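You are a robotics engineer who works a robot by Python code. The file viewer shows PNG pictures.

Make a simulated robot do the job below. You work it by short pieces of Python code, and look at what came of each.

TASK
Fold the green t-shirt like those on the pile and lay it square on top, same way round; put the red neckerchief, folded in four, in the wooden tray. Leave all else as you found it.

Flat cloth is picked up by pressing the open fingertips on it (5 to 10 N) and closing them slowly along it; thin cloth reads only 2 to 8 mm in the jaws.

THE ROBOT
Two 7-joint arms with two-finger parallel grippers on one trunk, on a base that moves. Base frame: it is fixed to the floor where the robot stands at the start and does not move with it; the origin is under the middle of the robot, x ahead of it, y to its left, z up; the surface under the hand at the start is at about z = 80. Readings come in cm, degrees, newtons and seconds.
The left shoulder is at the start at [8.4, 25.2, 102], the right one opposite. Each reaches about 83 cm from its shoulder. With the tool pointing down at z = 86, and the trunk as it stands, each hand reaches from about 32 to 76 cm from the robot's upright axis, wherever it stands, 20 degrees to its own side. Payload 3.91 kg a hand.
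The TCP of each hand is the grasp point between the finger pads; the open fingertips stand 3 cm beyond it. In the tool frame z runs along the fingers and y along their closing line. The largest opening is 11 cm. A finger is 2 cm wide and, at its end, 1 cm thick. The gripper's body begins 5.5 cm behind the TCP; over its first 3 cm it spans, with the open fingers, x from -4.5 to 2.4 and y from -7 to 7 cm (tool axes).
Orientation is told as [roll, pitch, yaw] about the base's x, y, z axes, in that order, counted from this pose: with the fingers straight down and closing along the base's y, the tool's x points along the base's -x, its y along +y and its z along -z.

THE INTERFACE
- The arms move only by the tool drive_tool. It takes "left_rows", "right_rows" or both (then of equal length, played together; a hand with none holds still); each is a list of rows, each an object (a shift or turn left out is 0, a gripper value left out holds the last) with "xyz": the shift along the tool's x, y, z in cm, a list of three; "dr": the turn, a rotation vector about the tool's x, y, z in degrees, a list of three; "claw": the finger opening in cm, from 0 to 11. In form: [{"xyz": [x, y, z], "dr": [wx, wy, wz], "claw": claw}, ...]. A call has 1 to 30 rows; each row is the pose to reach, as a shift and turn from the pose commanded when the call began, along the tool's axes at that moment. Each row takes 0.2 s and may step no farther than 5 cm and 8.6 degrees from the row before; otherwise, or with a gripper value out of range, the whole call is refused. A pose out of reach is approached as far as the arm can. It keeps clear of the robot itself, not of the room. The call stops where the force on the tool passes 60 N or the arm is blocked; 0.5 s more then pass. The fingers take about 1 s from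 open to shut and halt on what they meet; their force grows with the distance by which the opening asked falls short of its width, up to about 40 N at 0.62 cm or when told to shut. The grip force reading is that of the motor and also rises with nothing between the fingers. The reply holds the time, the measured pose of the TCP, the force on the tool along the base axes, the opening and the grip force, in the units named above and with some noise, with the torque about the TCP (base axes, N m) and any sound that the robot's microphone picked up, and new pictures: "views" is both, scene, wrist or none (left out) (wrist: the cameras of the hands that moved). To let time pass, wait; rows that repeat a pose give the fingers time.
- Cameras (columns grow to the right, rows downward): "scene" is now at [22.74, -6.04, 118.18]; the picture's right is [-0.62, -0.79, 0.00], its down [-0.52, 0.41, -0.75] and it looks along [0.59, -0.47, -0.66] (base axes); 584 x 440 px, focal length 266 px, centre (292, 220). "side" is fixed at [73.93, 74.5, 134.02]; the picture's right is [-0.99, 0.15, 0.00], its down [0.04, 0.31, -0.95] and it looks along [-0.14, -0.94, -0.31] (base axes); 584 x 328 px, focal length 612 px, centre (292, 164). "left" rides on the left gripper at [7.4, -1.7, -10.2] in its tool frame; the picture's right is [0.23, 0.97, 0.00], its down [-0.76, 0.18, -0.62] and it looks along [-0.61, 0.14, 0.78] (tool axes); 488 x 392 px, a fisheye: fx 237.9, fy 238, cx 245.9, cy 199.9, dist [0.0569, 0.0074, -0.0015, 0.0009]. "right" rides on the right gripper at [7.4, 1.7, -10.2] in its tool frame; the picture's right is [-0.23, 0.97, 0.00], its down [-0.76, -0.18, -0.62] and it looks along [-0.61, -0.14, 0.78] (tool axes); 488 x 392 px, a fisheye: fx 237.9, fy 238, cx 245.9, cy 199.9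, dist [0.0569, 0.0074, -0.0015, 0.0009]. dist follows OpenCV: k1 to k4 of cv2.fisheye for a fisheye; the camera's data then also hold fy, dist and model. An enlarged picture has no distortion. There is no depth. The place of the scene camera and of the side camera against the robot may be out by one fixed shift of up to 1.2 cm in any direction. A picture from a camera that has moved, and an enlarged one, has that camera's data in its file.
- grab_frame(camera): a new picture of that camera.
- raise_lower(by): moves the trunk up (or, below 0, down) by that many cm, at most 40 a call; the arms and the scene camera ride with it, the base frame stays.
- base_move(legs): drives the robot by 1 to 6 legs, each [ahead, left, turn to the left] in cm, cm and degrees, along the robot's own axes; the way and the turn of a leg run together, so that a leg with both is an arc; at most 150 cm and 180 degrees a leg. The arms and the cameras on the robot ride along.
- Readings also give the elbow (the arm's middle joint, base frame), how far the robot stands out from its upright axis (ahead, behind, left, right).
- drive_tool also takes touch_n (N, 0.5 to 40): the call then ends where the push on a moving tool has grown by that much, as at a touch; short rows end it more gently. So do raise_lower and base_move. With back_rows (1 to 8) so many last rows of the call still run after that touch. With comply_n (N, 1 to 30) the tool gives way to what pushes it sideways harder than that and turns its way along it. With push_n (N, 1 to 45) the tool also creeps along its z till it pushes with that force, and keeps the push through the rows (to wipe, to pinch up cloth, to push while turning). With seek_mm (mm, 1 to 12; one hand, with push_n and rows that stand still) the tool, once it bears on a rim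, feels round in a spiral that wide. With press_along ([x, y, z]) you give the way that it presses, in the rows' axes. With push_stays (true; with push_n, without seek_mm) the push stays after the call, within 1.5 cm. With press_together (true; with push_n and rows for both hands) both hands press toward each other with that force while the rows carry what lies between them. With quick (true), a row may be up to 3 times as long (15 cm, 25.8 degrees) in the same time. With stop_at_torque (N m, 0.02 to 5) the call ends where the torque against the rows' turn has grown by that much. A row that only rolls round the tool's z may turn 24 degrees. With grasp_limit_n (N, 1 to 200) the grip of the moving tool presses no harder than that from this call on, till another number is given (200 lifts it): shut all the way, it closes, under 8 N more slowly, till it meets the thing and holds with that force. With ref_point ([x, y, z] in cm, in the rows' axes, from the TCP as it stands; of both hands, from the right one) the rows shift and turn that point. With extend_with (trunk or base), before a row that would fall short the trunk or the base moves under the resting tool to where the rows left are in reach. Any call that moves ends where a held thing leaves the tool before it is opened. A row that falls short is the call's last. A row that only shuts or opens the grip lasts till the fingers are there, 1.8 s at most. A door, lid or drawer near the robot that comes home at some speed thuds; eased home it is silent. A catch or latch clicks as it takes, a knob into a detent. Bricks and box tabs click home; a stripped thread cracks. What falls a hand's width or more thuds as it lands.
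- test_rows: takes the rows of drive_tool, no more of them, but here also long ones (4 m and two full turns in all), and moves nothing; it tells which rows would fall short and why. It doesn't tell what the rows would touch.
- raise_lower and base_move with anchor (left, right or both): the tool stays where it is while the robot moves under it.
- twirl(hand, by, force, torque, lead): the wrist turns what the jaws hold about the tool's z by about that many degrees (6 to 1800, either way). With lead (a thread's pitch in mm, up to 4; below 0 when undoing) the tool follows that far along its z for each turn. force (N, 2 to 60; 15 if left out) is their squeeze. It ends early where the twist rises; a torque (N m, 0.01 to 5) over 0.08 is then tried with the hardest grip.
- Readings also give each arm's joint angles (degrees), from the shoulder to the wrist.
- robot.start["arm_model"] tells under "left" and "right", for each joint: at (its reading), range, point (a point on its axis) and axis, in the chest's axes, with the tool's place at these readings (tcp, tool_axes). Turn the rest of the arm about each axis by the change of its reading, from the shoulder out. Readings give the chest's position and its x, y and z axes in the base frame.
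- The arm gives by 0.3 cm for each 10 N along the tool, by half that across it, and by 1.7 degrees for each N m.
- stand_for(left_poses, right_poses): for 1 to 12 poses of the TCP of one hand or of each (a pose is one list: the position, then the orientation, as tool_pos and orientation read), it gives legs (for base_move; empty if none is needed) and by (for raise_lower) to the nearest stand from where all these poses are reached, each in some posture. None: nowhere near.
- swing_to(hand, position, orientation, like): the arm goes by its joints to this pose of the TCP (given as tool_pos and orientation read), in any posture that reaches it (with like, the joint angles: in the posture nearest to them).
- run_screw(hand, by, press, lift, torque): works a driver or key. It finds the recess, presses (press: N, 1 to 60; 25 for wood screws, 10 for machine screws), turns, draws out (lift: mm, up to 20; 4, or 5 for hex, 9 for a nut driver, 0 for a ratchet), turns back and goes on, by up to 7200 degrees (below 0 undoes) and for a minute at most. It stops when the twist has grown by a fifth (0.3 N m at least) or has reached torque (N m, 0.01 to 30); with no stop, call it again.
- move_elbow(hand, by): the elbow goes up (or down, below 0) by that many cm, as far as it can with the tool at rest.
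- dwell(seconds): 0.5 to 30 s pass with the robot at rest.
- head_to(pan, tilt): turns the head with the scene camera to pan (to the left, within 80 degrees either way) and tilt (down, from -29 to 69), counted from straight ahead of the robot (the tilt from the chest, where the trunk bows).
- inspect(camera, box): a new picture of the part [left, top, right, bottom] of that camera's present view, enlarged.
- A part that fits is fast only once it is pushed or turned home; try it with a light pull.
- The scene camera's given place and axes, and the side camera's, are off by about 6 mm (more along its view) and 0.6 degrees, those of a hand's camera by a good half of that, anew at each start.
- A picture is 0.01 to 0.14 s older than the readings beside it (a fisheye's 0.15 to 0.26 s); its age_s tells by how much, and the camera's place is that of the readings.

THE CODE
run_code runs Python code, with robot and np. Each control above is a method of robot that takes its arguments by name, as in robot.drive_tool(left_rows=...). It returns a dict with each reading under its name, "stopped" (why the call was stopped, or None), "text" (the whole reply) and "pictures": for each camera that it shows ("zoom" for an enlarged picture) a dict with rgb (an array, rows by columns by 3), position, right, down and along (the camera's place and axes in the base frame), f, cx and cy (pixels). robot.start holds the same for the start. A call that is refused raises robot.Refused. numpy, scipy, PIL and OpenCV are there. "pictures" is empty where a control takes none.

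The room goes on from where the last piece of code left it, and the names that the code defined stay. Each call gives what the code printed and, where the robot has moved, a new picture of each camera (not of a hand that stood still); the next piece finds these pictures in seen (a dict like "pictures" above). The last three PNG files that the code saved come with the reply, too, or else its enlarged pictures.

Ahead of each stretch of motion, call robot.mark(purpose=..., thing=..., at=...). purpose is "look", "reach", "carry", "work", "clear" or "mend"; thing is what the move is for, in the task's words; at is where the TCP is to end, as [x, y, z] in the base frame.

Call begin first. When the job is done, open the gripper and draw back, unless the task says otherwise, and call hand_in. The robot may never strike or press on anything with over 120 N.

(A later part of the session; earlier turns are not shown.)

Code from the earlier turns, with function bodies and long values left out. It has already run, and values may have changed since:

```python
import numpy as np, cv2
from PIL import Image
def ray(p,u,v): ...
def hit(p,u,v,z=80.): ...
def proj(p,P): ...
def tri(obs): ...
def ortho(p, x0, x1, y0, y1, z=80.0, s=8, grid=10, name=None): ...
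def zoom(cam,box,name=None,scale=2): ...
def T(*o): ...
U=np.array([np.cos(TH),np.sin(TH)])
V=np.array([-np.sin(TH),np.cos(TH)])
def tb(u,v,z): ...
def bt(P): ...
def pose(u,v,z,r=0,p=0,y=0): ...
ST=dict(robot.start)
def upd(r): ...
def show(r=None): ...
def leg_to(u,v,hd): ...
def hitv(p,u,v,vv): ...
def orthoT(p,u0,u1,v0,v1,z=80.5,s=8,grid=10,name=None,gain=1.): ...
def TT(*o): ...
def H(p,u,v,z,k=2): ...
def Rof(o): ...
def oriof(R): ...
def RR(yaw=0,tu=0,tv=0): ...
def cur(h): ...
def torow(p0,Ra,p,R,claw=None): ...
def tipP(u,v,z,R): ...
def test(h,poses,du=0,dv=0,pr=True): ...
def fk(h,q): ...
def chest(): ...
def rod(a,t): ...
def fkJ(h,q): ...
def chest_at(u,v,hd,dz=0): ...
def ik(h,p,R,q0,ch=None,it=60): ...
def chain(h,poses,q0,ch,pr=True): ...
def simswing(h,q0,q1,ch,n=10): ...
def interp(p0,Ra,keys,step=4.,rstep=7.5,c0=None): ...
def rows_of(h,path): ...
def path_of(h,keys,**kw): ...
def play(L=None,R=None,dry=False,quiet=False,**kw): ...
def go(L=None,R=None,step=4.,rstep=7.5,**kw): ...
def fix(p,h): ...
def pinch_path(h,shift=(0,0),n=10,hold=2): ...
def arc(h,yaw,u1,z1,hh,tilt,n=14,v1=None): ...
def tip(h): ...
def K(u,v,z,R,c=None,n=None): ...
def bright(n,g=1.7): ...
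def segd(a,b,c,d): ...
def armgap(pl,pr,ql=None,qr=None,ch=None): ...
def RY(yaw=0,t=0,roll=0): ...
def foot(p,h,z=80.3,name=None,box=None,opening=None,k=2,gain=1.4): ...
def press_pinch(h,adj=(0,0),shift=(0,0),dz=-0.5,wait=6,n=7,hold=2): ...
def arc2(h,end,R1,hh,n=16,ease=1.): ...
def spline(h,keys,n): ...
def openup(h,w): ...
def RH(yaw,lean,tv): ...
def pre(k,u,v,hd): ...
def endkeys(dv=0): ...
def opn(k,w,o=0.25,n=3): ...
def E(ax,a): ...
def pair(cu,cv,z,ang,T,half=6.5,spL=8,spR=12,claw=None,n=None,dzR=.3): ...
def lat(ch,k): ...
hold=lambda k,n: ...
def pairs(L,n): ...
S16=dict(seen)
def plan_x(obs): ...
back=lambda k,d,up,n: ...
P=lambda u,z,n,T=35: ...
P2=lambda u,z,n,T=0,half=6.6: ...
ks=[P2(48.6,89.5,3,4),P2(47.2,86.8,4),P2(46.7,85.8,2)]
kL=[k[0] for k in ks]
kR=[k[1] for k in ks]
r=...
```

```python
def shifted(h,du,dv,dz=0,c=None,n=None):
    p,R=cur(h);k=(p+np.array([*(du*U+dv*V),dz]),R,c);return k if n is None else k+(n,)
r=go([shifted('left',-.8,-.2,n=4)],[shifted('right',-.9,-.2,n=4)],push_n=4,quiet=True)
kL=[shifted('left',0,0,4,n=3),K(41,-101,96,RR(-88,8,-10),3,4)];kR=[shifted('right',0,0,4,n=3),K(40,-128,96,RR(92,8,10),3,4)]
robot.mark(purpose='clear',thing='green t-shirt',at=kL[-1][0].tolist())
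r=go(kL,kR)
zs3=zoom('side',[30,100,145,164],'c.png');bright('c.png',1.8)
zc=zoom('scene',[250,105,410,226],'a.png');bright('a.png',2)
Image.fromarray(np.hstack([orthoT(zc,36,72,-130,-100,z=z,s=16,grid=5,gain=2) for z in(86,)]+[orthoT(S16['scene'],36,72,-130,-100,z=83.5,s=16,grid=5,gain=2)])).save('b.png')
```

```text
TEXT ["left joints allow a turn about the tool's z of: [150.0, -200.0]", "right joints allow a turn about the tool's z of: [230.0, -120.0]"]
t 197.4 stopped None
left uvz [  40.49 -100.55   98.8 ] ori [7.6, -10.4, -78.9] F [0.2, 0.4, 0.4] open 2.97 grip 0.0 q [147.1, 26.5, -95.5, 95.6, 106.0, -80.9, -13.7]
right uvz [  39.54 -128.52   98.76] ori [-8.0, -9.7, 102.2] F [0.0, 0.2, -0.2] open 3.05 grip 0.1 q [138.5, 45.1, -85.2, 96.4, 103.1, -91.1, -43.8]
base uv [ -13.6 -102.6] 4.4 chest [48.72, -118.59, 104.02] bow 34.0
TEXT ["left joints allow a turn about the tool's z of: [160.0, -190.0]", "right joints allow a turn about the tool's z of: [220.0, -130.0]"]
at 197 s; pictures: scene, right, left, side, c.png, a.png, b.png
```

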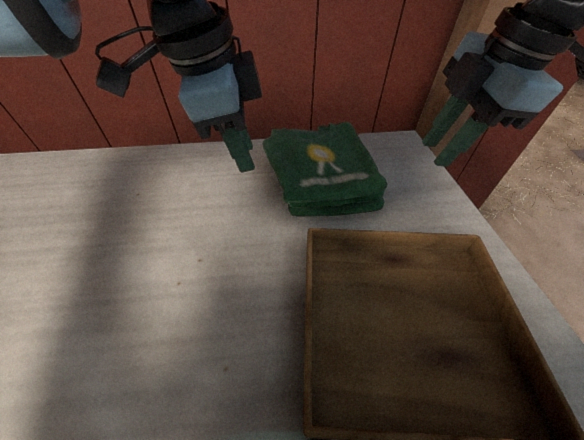

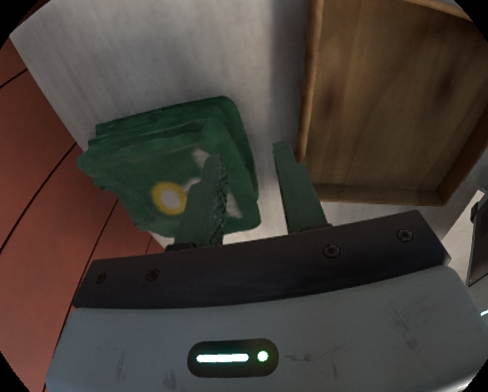

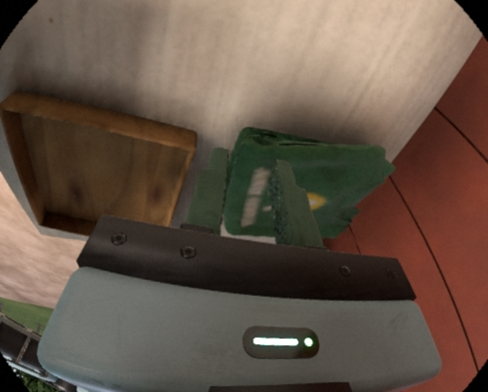

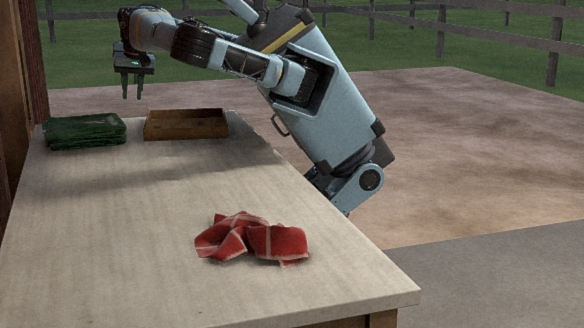

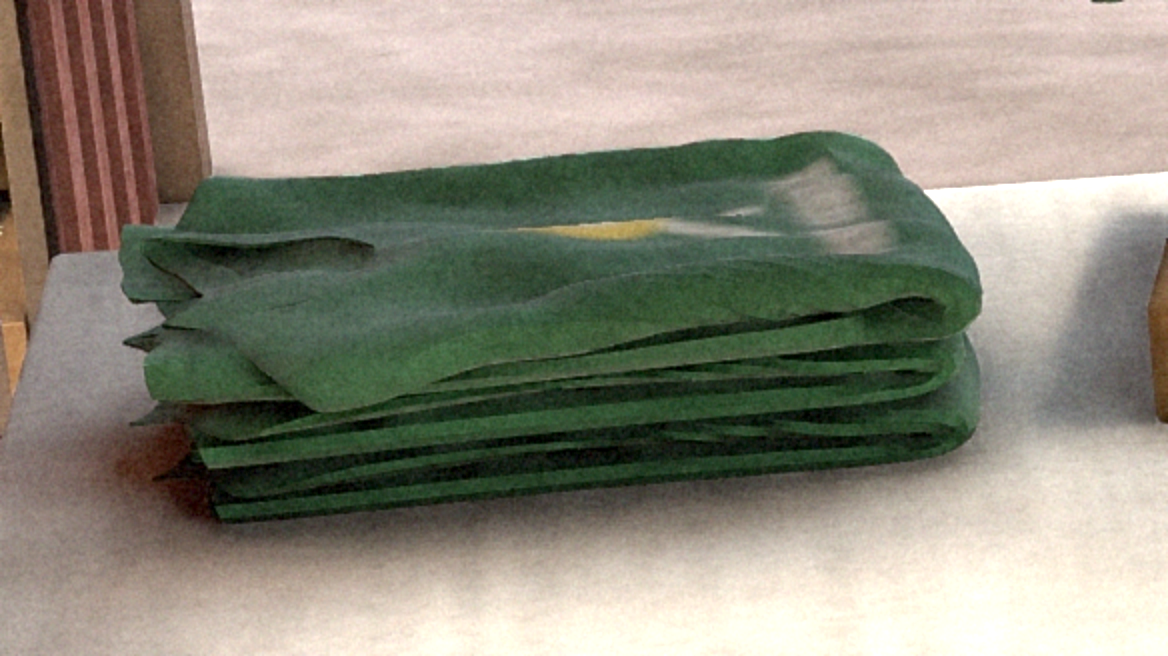

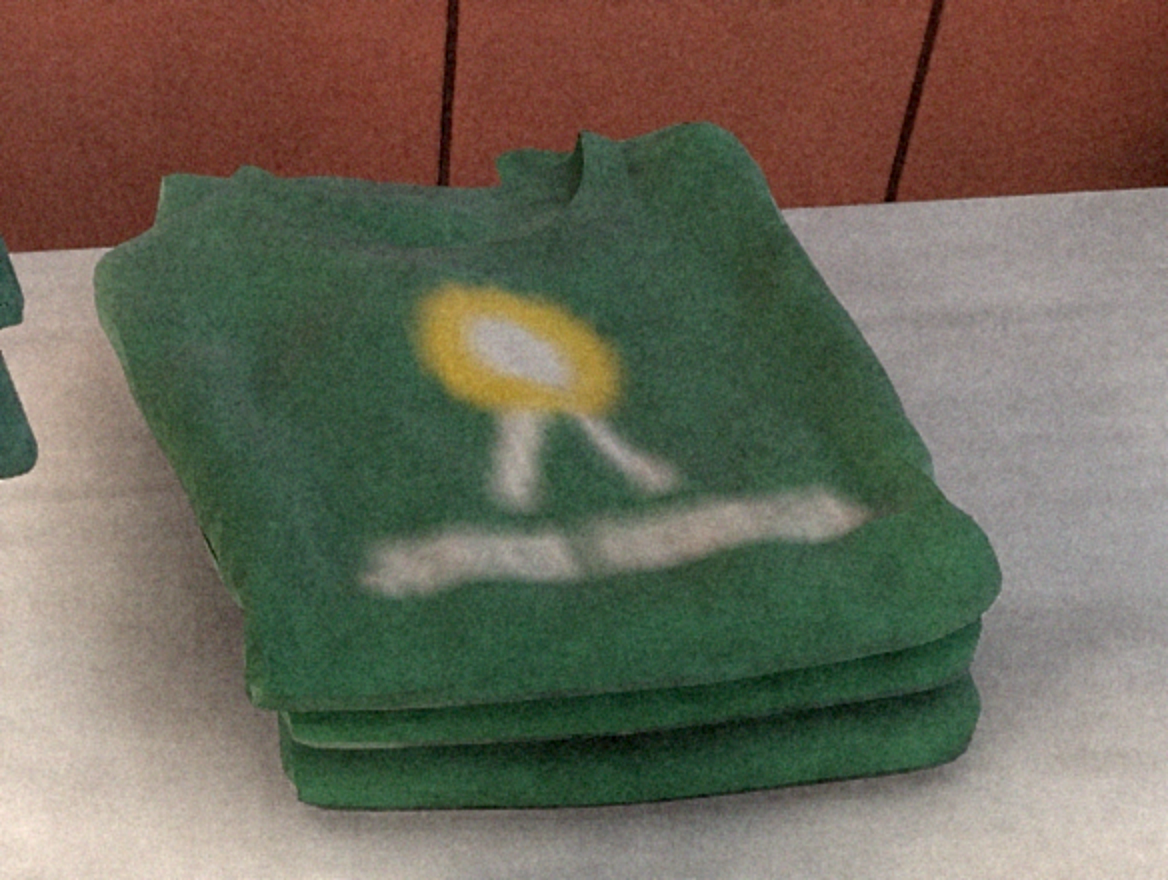

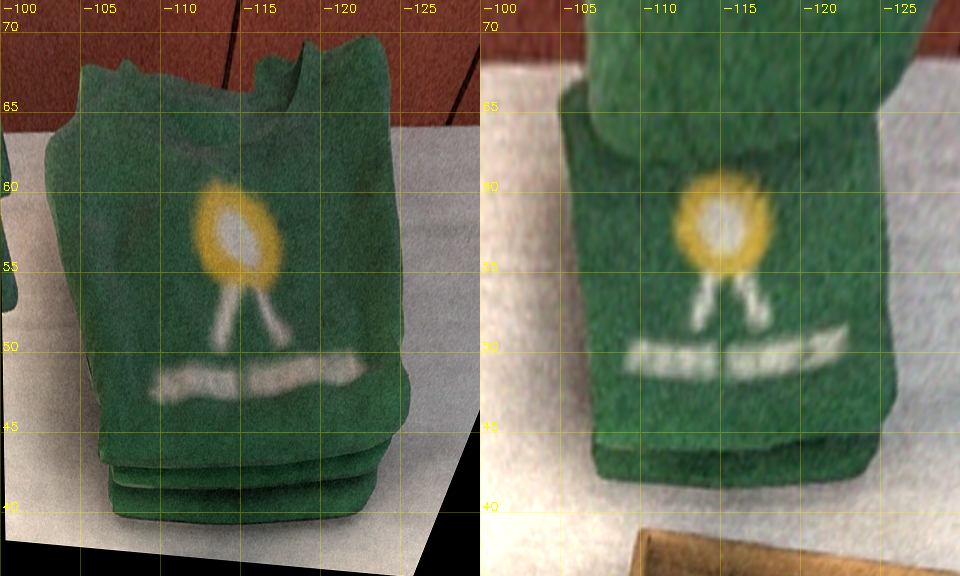

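```python
import inspect as _i
show()
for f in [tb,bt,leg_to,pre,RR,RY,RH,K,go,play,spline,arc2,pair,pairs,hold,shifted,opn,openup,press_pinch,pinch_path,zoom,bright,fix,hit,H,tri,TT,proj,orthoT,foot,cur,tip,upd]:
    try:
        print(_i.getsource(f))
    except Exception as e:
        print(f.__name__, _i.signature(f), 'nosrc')
```

```text
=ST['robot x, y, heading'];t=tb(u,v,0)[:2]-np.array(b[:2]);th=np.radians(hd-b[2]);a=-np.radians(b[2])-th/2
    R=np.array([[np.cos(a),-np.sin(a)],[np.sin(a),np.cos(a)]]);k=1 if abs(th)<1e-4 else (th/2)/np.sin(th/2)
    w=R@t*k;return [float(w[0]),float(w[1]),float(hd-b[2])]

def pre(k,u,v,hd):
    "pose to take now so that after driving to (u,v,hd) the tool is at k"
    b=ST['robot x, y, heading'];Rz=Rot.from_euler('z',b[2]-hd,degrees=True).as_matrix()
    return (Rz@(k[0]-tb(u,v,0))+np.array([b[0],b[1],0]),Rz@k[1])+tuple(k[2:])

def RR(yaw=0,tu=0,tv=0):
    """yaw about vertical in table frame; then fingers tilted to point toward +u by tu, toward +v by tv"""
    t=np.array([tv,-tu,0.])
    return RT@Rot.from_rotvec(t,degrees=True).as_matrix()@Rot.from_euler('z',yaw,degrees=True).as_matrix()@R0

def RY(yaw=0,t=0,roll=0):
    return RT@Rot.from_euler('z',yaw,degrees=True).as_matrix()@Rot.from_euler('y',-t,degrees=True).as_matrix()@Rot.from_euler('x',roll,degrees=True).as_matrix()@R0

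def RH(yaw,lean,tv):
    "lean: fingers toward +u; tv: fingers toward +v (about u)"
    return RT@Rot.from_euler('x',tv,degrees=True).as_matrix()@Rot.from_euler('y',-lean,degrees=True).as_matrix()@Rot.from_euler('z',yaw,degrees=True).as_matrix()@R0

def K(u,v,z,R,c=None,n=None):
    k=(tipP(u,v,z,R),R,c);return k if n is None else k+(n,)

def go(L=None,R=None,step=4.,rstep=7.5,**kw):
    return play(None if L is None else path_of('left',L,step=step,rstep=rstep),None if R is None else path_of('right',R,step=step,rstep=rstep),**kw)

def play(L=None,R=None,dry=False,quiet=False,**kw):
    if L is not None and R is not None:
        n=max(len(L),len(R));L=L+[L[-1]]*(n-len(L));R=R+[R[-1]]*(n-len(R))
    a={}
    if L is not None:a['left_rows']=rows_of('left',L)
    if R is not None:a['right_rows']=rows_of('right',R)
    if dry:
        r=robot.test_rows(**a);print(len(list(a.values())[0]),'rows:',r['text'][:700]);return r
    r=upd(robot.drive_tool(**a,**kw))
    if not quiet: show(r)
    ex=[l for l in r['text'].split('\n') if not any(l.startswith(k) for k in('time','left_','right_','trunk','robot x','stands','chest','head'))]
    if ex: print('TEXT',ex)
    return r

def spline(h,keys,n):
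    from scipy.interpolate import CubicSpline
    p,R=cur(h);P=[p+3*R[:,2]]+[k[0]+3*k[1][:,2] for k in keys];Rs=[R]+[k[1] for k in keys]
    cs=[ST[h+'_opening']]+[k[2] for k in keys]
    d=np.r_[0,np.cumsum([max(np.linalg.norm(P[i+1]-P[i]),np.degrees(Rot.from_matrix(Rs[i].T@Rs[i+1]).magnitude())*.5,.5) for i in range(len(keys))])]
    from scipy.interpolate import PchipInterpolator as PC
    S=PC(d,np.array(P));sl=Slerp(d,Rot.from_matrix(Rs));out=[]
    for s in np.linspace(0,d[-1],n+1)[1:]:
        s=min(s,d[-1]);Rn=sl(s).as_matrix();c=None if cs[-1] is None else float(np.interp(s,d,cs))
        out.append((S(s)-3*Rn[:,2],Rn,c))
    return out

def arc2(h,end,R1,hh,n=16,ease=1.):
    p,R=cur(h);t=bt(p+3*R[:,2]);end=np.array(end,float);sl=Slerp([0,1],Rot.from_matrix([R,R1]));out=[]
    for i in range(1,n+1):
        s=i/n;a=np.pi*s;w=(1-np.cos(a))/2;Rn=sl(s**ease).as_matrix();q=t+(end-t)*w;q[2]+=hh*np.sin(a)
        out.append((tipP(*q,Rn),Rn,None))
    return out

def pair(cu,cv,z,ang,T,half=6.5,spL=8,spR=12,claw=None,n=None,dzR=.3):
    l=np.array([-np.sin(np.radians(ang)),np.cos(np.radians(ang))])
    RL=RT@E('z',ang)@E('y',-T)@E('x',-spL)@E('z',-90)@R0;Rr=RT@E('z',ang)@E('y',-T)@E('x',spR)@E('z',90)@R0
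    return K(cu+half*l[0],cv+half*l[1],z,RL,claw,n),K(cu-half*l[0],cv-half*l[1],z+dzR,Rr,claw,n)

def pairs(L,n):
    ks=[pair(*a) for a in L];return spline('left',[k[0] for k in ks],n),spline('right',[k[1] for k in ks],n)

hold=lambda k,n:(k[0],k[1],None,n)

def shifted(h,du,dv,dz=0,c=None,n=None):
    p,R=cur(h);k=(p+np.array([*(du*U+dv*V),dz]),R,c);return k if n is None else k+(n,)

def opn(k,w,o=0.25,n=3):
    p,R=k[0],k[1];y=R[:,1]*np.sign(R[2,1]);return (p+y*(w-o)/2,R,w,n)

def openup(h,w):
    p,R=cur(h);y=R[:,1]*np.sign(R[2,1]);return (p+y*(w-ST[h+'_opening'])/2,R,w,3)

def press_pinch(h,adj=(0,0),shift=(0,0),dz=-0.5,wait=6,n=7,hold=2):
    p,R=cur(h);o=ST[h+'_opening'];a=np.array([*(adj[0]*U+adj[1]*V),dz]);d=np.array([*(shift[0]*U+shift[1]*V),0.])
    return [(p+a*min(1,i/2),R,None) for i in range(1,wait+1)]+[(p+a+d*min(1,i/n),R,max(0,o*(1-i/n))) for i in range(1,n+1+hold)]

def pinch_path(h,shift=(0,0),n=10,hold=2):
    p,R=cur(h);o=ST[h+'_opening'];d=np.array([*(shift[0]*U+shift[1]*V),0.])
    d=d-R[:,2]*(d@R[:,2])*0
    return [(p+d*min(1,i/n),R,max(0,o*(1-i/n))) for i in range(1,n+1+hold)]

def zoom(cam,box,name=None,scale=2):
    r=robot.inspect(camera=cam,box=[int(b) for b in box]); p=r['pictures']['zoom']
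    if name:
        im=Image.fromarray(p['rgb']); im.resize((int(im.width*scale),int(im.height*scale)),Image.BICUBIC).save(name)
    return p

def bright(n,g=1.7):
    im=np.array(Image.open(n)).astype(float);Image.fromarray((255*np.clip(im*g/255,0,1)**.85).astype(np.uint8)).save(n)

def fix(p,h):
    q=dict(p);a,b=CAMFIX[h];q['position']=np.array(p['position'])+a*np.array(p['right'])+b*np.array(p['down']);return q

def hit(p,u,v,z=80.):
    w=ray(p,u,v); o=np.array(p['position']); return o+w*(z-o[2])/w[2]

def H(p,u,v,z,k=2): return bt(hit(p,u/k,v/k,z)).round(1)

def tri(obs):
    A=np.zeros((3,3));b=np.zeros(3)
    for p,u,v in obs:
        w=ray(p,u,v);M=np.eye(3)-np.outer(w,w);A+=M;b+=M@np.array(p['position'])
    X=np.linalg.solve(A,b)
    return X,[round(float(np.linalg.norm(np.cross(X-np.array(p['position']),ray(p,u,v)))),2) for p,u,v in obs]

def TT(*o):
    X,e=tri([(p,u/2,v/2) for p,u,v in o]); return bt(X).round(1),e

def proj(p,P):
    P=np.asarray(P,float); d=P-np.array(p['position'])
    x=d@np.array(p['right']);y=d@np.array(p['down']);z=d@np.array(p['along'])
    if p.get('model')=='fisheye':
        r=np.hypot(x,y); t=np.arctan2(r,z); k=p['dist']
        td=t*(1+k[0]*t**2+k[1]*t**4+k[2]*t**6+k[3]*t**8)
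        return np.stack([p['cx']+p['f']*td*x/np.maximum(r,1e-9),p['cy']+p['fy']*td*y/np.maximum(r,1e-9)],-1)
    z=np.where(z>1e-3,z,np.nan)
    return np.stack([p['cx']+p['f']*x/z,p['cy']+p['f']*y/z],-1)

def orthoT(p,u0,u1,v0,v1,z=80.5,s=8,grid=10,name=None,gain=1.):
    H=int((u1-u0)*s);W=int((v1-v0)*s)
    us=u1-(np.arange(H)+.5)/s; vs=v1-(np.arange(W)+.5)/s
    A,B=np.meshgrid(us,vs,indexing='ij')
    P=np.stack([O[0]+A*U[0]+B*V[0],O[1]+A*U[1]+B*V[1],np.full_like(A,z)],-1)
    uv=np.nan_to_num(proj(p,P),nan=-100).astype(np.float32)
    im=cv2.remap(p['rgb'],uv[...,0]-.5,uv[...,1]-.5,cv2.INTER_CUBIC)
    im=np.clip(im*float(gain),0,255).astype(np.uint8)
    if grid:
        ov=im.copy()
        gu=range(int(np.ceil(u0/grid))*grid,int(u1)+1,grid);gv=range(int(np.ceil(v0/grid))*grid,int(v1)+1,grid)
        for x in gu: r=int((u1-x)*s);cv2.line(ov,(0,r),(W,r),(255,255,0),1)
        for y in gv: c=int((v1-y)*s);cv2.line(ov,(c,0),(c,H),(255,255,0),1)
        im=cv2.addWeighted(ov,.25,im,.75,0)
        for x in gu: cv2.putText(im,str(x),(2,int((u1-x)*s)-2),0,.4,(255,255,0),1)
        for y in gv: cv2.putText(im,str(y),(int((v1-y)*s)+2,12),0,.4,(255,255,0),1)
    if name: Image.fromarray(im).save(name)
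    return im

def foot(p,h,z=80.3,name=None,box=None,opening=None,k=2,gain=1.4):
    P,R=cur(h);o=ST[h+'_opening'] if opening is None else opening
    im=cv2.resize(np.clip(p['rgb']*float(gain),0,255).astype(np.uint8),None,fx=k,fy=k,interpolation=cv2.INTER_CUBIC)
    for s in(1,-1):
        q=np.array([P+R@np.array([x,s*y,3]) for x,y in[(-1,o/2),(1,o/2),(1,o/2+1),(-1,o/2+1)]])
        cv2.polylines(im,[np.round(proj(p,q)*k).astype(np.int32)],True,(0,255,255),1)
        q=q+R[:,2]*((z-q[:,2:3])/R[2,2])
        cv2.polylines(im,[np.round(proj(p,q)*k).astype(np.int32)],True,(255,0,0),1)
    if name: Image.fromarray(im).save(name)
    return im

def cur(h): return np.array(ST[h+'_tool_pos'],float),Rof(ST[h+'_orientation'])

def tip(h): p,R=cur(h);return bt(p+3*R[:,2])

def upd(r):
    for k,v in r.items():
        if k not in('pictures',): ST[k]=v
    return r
at 197 s; pictures: none, as the robot has not moved
```

```python
show()
print(ST.keys())
r=robot.grab_frame(camera='side');p=r['pictures']['side'];Image.fromarray(p['rgb']).resize((1168,656),Image.BICUBIC).save('a.png')
r=robot.grab_frame(camera='scene');p=r['pictures']['scene'];Image.fromarray(p['rgb']).resize((1168,880),Image.BICUBIC).save('b.png')
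```

```text
t 197.4 stopped None
left uvz [  40.49 -100.55   98.8 ] ori [7.6, -10.4, -78.9] F [0.2, 0.4, 0.4] open 2.97 grip 0.0 q [147.1, 26.5, -95.5, 95.6, 106.0, -80.9, -13.7]
right uvz [  39.54 -128.52   98.76] ori [-8.0, -9.7, 102.2] F [0.0, 0.2, -0.2] open 3.05 grip 0.1 q [138.5, 45.1, -85.2, 96.4, 103.1, -91.1, -43.8]
base uv [ -13.6 -102.6] 4.4 chest [48.72, -118.59, 104.02] bow 34.0
dict_keys(['stopped', 'text', 'time', 'left_tool_pos', 'left_orientation', 'left_force', 'left_moment', 'left_opening', 'left_grip_force', 'left_joint angles', 'left_elbow', 'right_tool_pos', 'right_orientation', 'right_force', 'right_moment', 'right_opening', 'right_grip_force', 'right_joint angles', 'right_elbow', 'trunk travel left (down, up)', 'robot x, y, heading', 'stands out', 'chest position', 'chest axes', 'head pan, tilt', 'pictures', 'arm_model', "left joints allow a turn about the tool's z of", "right joints allow a turn about the tool's z of", 'left_mean force', 'right_mean force', 'left_still pressing with'])
at 197 s; pictures: a.png, b.png
```

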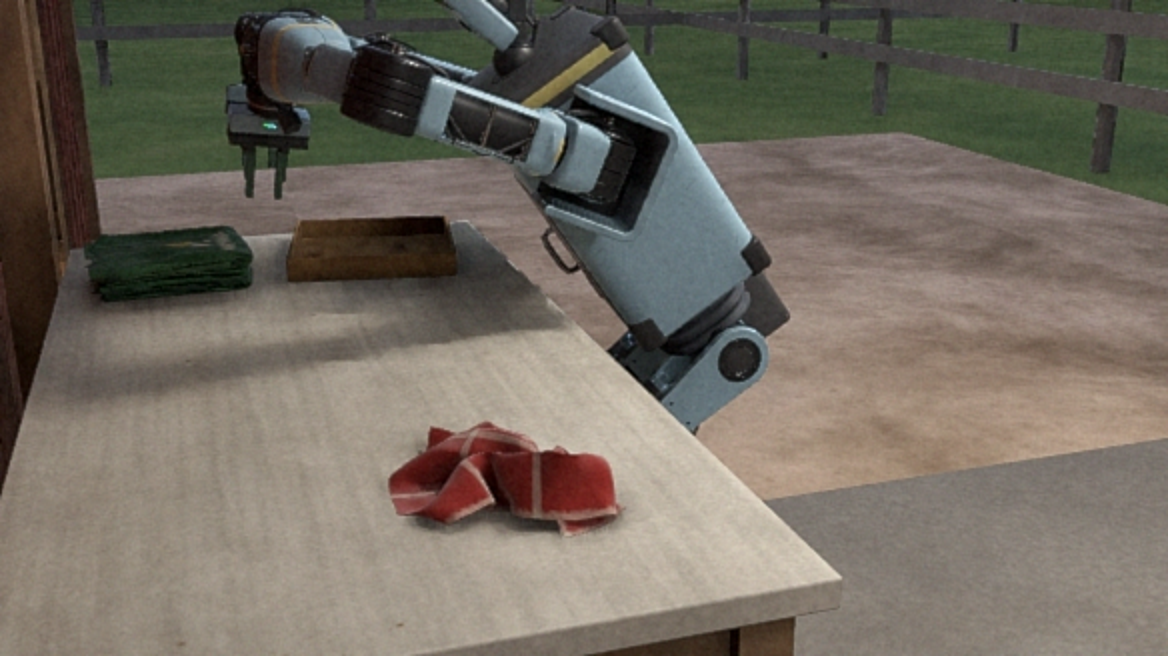

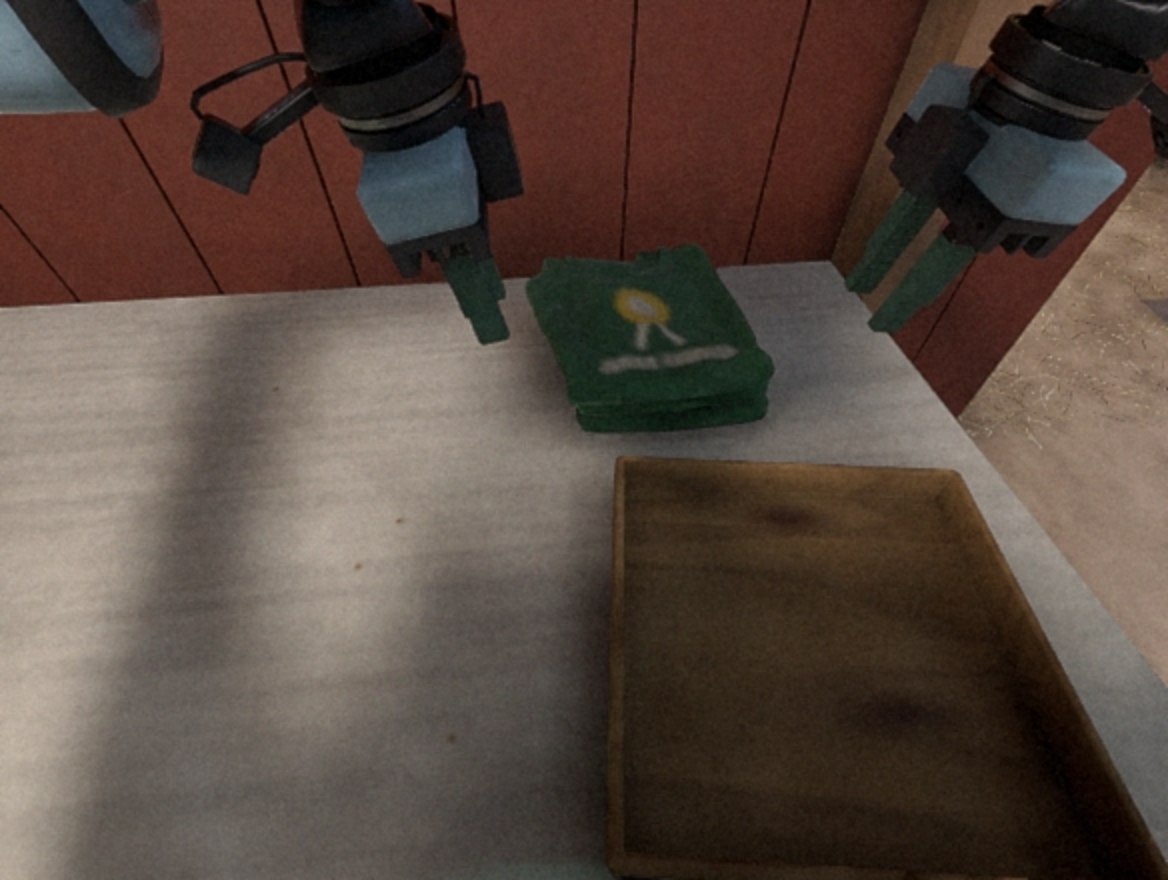

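```python
ps=p
for xy in [(619,459),(957,472),(613,872)]:
    print(xy,H(ps,*xy,84.3))
orthoT(ps,0,75,-144,-90,z=84.3,s=12,grid=5,name='b.png',gain=1.4)
pS=zoom('side',(184,200,324,279),'a.png');bright('a.png',1.3)
print(pS['rgb'].shape)
pT=zoom('side',(130,95,250,162),'c.png');bright('c.png',1.5)
```

```text
(619, 459) [  38.1 -110.    84.3]
(957, 472) [  34.2 -137.1   84.3]
(613, 872) [  11.7 -106.1   84.3]
(328, 584, 3)
at 197 s; pictures: b.png, a.png, c.png
```

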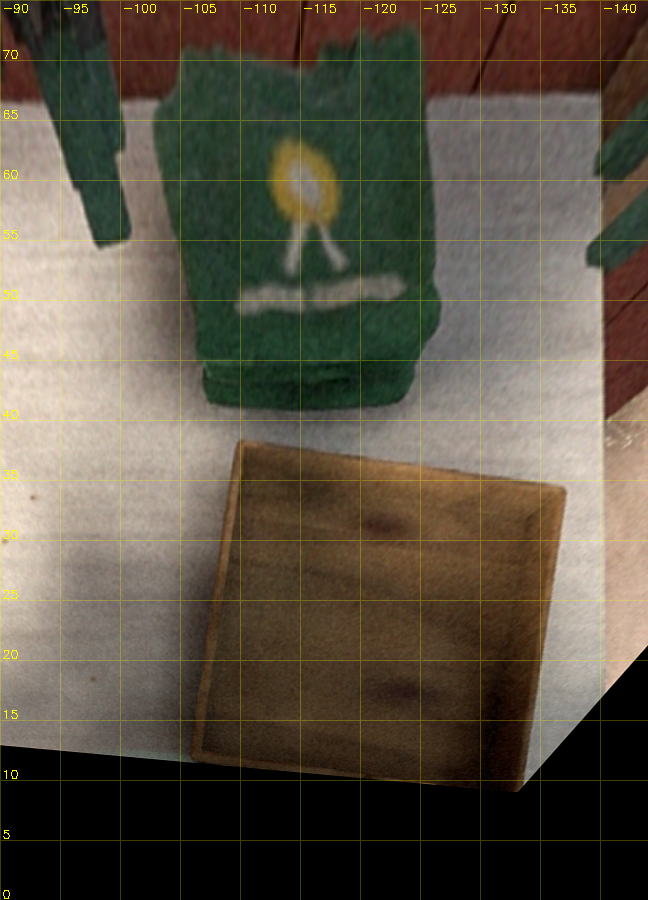

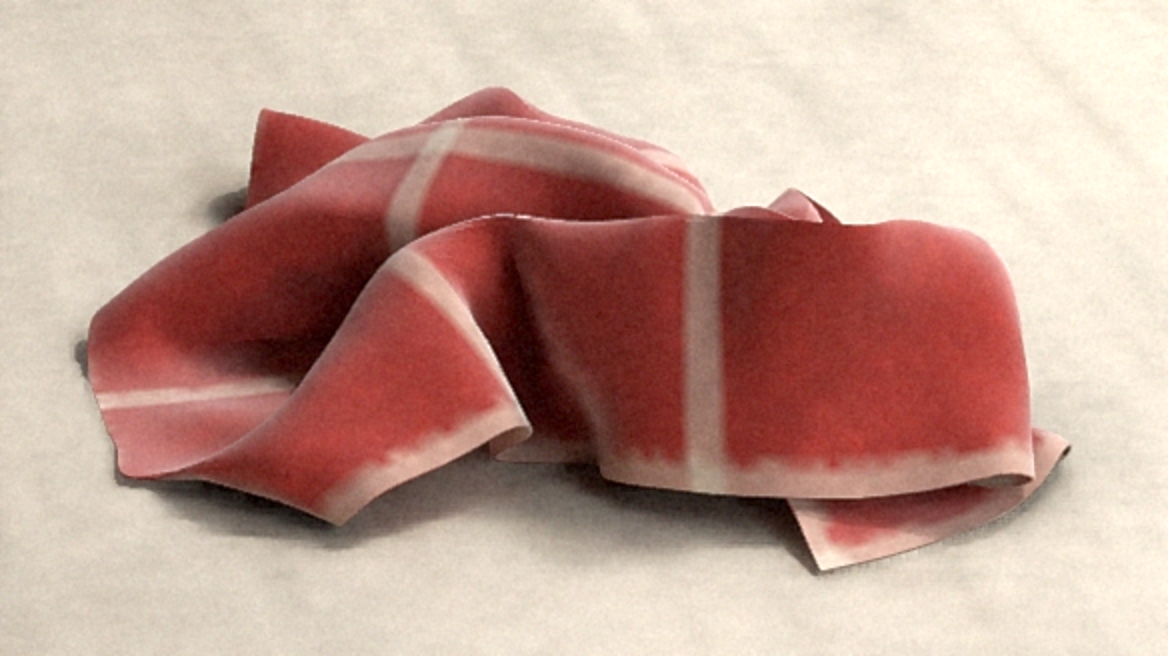

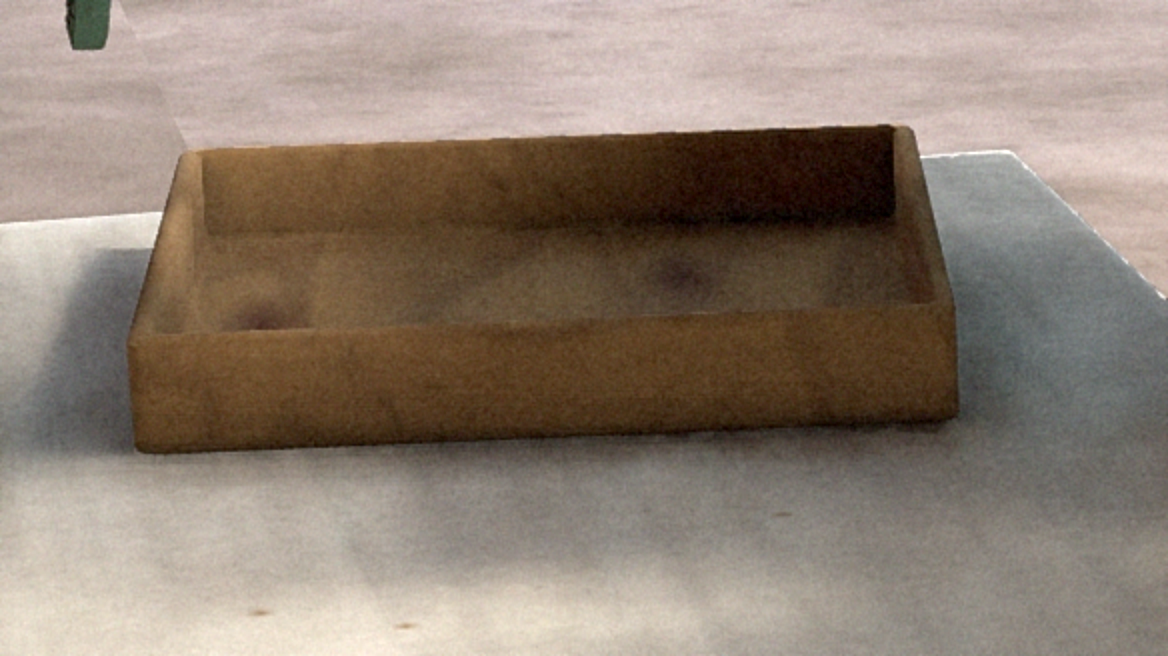

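```python
print(robot.start['text'])
print(ST['stands out'],ST['trunk travel left (down, up)'])
print(bt(ps['position']),ps['along'])
for n,xy in dict(A=(340,522),B=(820,570),C=(262,110),e=(1070,445)).items():
    print(n,[H(pS,*xy,z) for z in(80,81.5,83)])
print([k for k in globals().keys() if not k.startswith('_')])
```

```text
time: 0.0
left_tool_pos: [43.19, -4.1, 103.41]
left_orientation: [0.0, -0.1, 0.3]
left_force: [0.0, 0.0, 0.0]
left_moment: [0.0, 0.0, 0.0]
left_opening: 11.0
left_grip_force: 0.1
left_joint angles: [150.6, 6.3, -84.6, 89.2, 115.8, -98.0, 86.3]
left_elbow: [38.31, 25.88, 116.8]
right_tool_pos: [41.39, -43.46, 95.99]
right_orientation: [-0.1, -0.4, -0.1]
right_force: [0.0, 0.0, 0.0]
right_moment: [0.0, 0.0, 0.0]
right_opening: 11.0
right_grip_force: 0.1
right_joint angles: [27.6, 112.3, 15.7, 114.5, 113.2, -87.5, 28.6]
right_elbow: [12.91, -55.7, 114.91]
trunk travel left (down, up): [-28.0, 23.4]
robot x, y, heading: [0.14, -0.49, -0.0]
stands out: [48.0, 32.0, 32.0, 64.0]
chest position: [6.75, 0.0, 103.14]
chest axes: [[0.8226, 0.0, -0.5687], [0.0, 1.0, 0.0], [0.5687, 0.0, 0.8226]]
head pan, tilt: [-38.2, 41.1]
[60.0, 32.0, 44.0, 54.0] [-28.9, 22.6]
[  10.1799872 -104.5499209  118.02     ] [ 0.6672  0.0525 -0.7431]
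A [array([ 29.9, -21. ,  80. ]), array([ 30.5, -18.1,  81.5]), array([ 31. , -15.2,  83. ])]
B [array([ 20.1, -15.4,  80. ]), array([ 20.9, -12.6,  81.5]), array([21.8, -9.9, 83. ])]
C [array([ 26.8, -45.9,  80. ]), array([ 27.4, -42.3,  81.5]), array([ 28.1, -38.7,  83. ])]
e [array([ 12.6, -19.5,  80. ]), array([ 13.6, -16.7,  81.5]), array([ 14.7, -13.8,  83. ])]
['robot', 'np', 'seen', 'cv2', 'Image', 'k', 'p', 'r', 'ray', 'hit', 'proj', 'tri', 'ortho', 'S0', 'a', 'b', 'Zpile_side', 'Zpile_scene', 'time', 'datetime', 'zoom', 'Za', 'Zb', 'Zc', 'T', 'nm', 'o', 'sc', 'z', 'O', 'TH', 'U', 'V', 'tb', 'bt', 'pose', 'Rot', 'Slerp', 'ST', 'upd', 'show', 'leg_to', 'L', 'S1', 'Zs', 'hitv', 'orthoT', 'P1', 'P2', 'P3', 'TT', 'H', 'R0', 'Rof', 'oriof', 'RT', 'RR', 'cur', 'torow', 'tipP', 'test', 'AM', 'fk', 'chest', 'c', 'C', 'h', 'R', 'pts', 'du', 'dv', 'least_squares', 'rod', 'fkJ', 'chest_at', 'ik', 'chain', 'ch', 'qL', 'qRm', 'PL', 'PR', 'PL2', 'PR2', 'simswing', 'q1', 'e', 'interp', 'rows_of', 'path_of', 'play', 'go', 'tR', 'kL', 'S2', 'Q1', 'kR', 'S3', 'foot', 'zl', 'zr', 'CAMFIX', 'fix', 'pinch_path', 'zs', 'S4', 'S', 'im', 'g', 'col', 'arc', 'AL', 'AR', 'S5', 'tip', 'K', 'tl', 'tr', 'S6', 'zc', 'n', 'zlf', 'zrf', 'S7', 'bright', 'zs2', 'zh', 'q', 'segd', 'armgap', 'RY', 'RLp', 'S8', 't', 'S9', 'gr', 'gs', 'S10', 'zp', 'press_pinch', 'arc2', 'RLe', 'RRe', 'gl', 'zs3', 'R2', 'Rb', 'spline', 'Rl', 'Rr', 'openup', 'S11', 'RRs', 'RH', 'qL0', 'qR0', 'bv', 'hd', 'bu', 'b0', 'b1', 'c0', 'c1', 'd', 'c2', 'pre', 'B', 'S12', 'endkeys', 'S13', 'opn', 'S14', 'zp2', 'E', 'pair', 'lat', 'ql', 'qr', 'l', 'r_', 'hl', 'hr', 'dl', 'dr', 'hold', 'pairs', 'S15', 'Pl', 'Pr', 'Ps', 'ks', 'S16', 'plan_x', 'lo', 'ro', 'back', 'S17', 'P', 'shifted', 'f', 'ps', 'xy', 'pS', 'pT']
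at 197 s; pictures: none, as the robot has not moved
```

```python
l1=leg_to(-34,-55,9.7);print(l1)
robot.mark(purpose='reach',thing='red neckerchief',at=[float(x) for x in tb(21,-11,98.8)])
r=upd(robot.base_move(legs=[l1,[0,37,0]]));show(r);print(r['text'][-400:])
S20=r['pictures']['scene']
```

```text
[-22.548995181433078, 46.673637495386934, 5.299999999999999]
t 205.2 stopped None
left uvz [ 19.85 -11.14  98.8 ] ori [7.6, -10.5, -73.4] F [-0.2, 0.6, 0.1] open 2.97 grip 0.1 q [147.0, 26.5, -95.5, 95.5, 106.0, -80.9, -13.8]
right uvz [ 21.58 -39.11  98.81] ori [-8.0, -9.6, 107.6] F [-0.3, -0.1, -0.3] open 3.05 grip 0.1 q [138.5, 45.1, -85.2, 96.5, 103.0, -91.2, -43.8]
base uv [-34.  -18.6] 10.0 chest [14.48, -38.3, 104.03] bow 33.6
p_force: 0.1
right_joint angles: [138.5, 45.1, -85.2, 96.5, 103.0, -91.2, -43.8]
right_elbow: [48.51, -79.9, 109.53]
trunk travel left (down, up): [-29.0, 22.5]
robot x, y, heading: [7.94, -39.93, 10.0]
stands out: [60.0, 32.0, 44.0, 54.0]
chest position: [14.48, -38.3, 104.03]
chest axes: [[0.8154, 0.1415, -0.5614], [-0.1718, 0.9851, -0.0011], [0.5529, 0.0973, 0.8275]]
head pan, tilt: [0.1, 48.0]
at 205 s; pictures: scene, right, left, side
```

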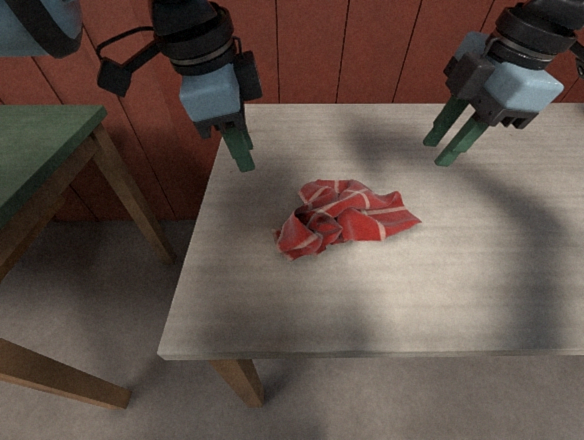

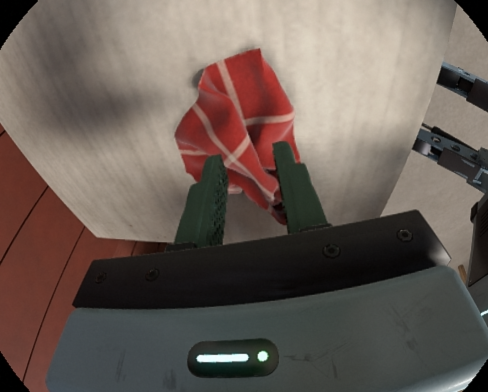

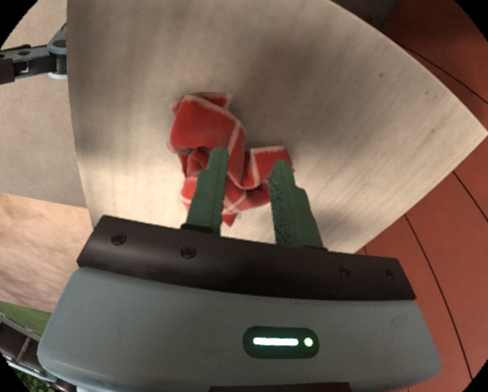

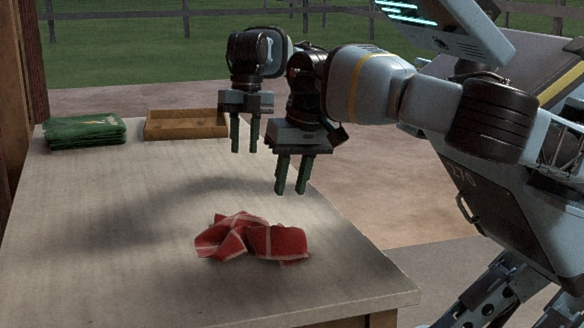

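```python
zS=zoom('scene',(262,155,432,283),'a.png');bright('a.png',1.25)
zL=fix(zoom('left',(150,75,320,235),'b.png'),'left');bright('b.png',1.2)
zR=fix(zoom('right',(140,35,340,235),'c.png'),'right');bright('c.png',1.2)
print(zS['rgb'].shape,zL['rgb'].shape,zR['rgb'].shape)
```

```text
(440, 584, 3) (488, 488, 3) (488, 488, 3)
at 205 s; pictures: a.png, b.png, c.png
```

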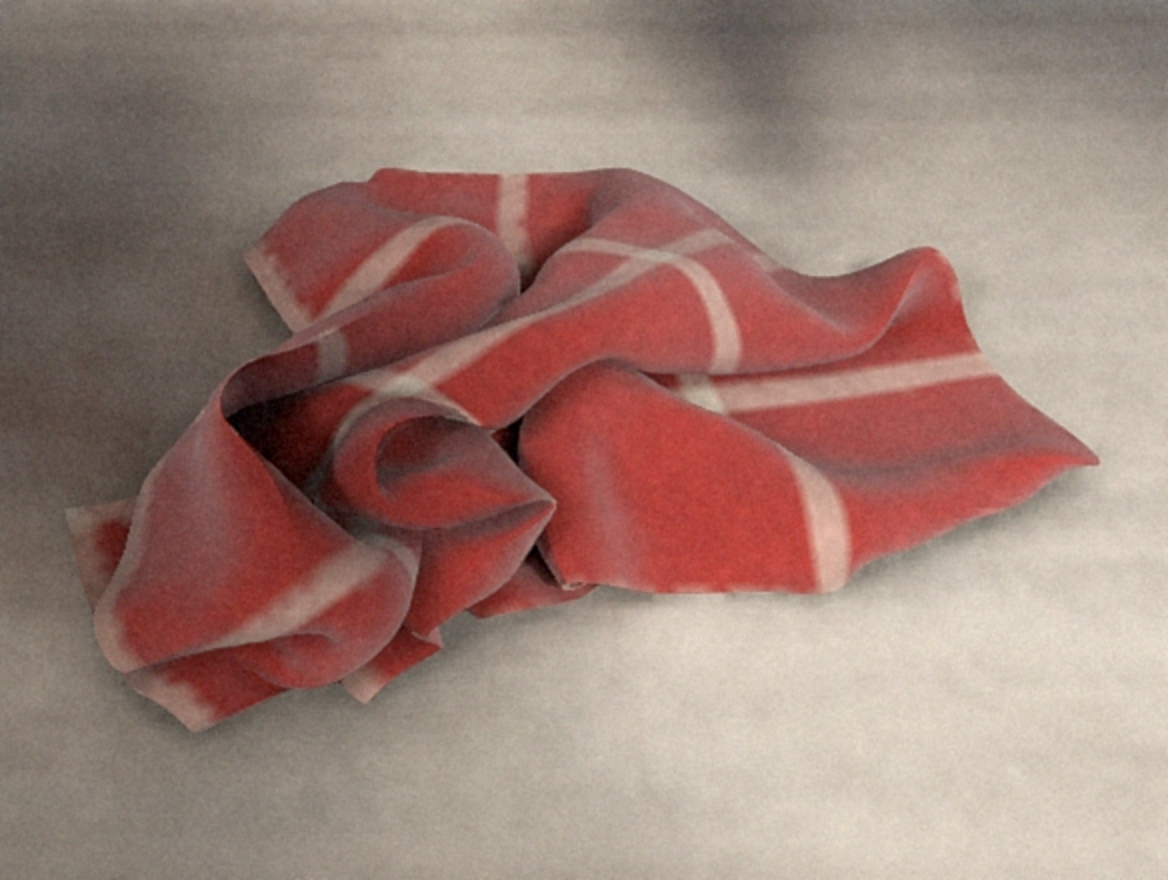

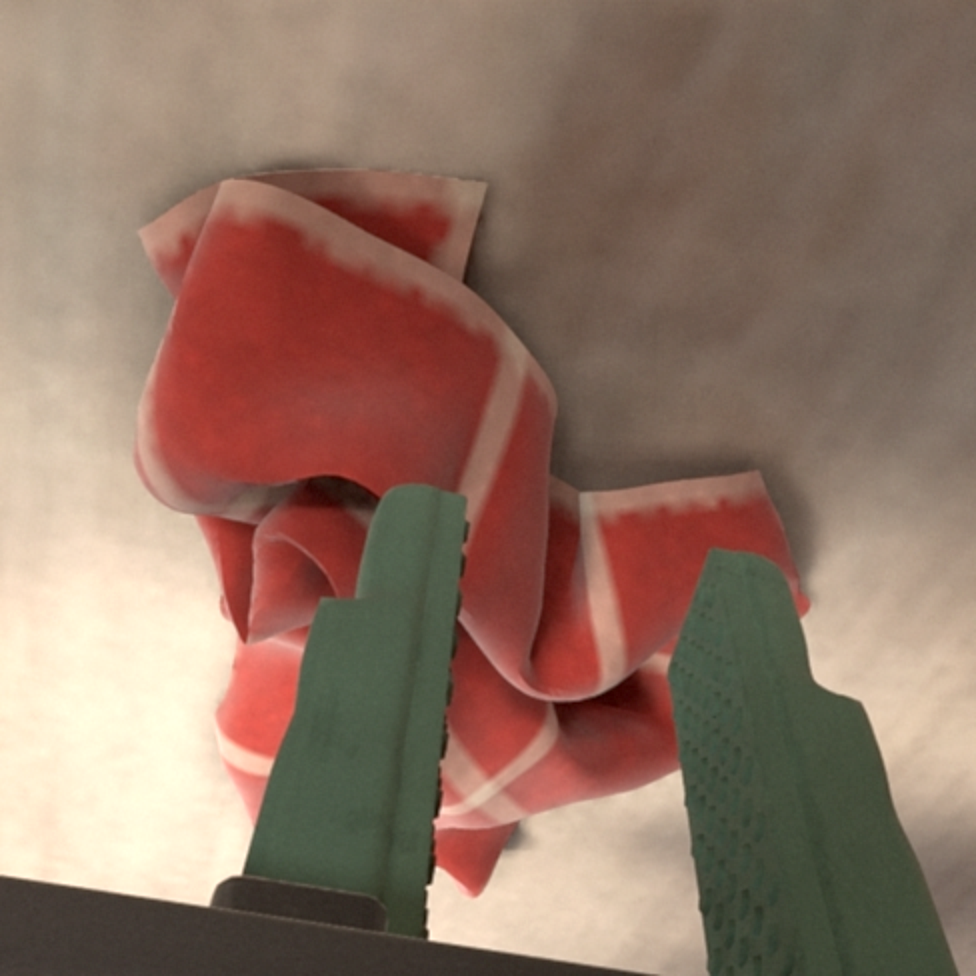

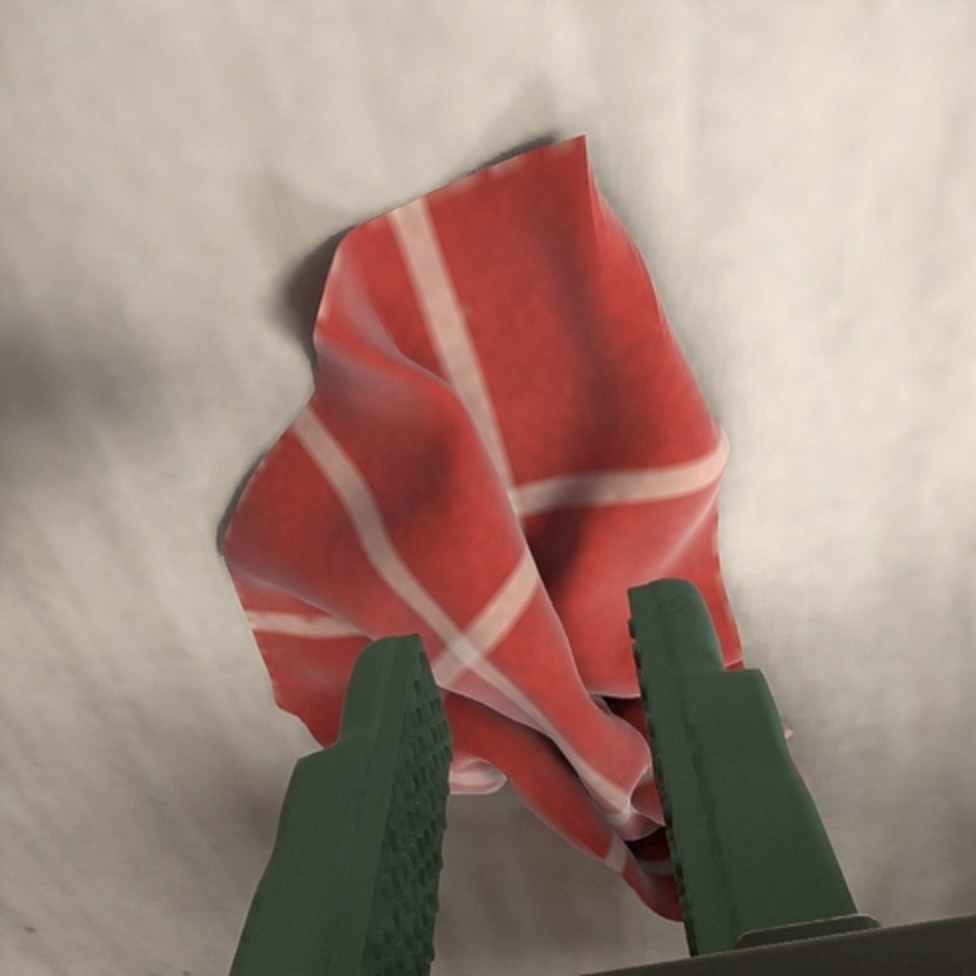

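```python
print('A',TT((zS,245,255),(zL,760,472),(pS,340,522)),TT((zL,760,472),(pS,340,522)),TT((zS,245,255),(zL,760,472)))
print('B',TT((zS,66,510),(zL,487,182),(pS,820,570)),TT((zL,487,182),(pS,820,570)))
print('e',TT((zS,197,730),(zL,138,232),(pS,1070,445)))
print('D',TT((zS,1098,462),(zR,585,135)),TT((zL,476,897),(zR,585,135)))
print('s3',TT((zS,990,365),(zR,410,203)))
print('hump',TT((zS,935,248),(zR,335,255),(pS,262,110)))
print('s2',TT((zS,770,262),(zR,300,418)))
print('s1',TT((zS,512,175),(zR,247,622),(pS,98,402)))
print('k',TT((zS,378,170),(pS,120,472),(zL,808,605)))
print('sAB',TT((zL,587,493),(pS,520,415)))
print('sD',TT((zS,832,590),(zR,727,450)))
orthoT(zS,8,42,-50,-8,z=81,s=24,grid=2,name='a.png',gain=1.3)
orthoT(zL,8,42,-40,-5,z=81.5,s=24,grid=2,name='b.png',gain=1.2)
orthoT(zR,8,42,-52,-18,z=81,s=24,grid=2,name='c.png',gain=1.2)
```

```text
A (array([ 30.3, -18.8,  81.2]), [0.48, 0.44, 0.04]) (array([ 30.2, -18.7,  81. ]), [0.21, 0.21]) (array([ 30.2, -18.8,  81.3]), [0.46, 0.46])
B (array([ 20.7, -13.9,  80.9]), [0.46, 0.28, 0.2]) (array([ 20.6, -13.6,  81. ]), [0.02, 0.02])
e (array([ 13.8, -17.3,  81.2]), [0.51, 0.35, 0.34])
D (array([ 22. , -41.8,  81.7]), [0.41, 0.41]) (array([ 25.4, -40.8,  80.7]), [3.8, 3.8])
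s3 (array([ 26.5, -40.5,  80.7]), [0.42, 0.42])
hump (array([ 28.3, -39.4,  82.7]), [1.25, 1.09, 0.39])
s2 (array([ 31.1, -35.1,  80.5]), [0.39, 0.39])
s1 (array([ 34.8, -27.7,  80.8]), [0.42, 0.41, 0.44])
k (array([ 34.5, -23. ,  81. ]), [0.51, 0.1, 0.6])
sAB (array([ 25.6, -20. ,  82.3]), [0.33, 0.33])
sD (array([ 18.2, -33.9,  81.2]), [0.21, 0.21])
at 205 s; pictures: a.png, b.png, c.png
```

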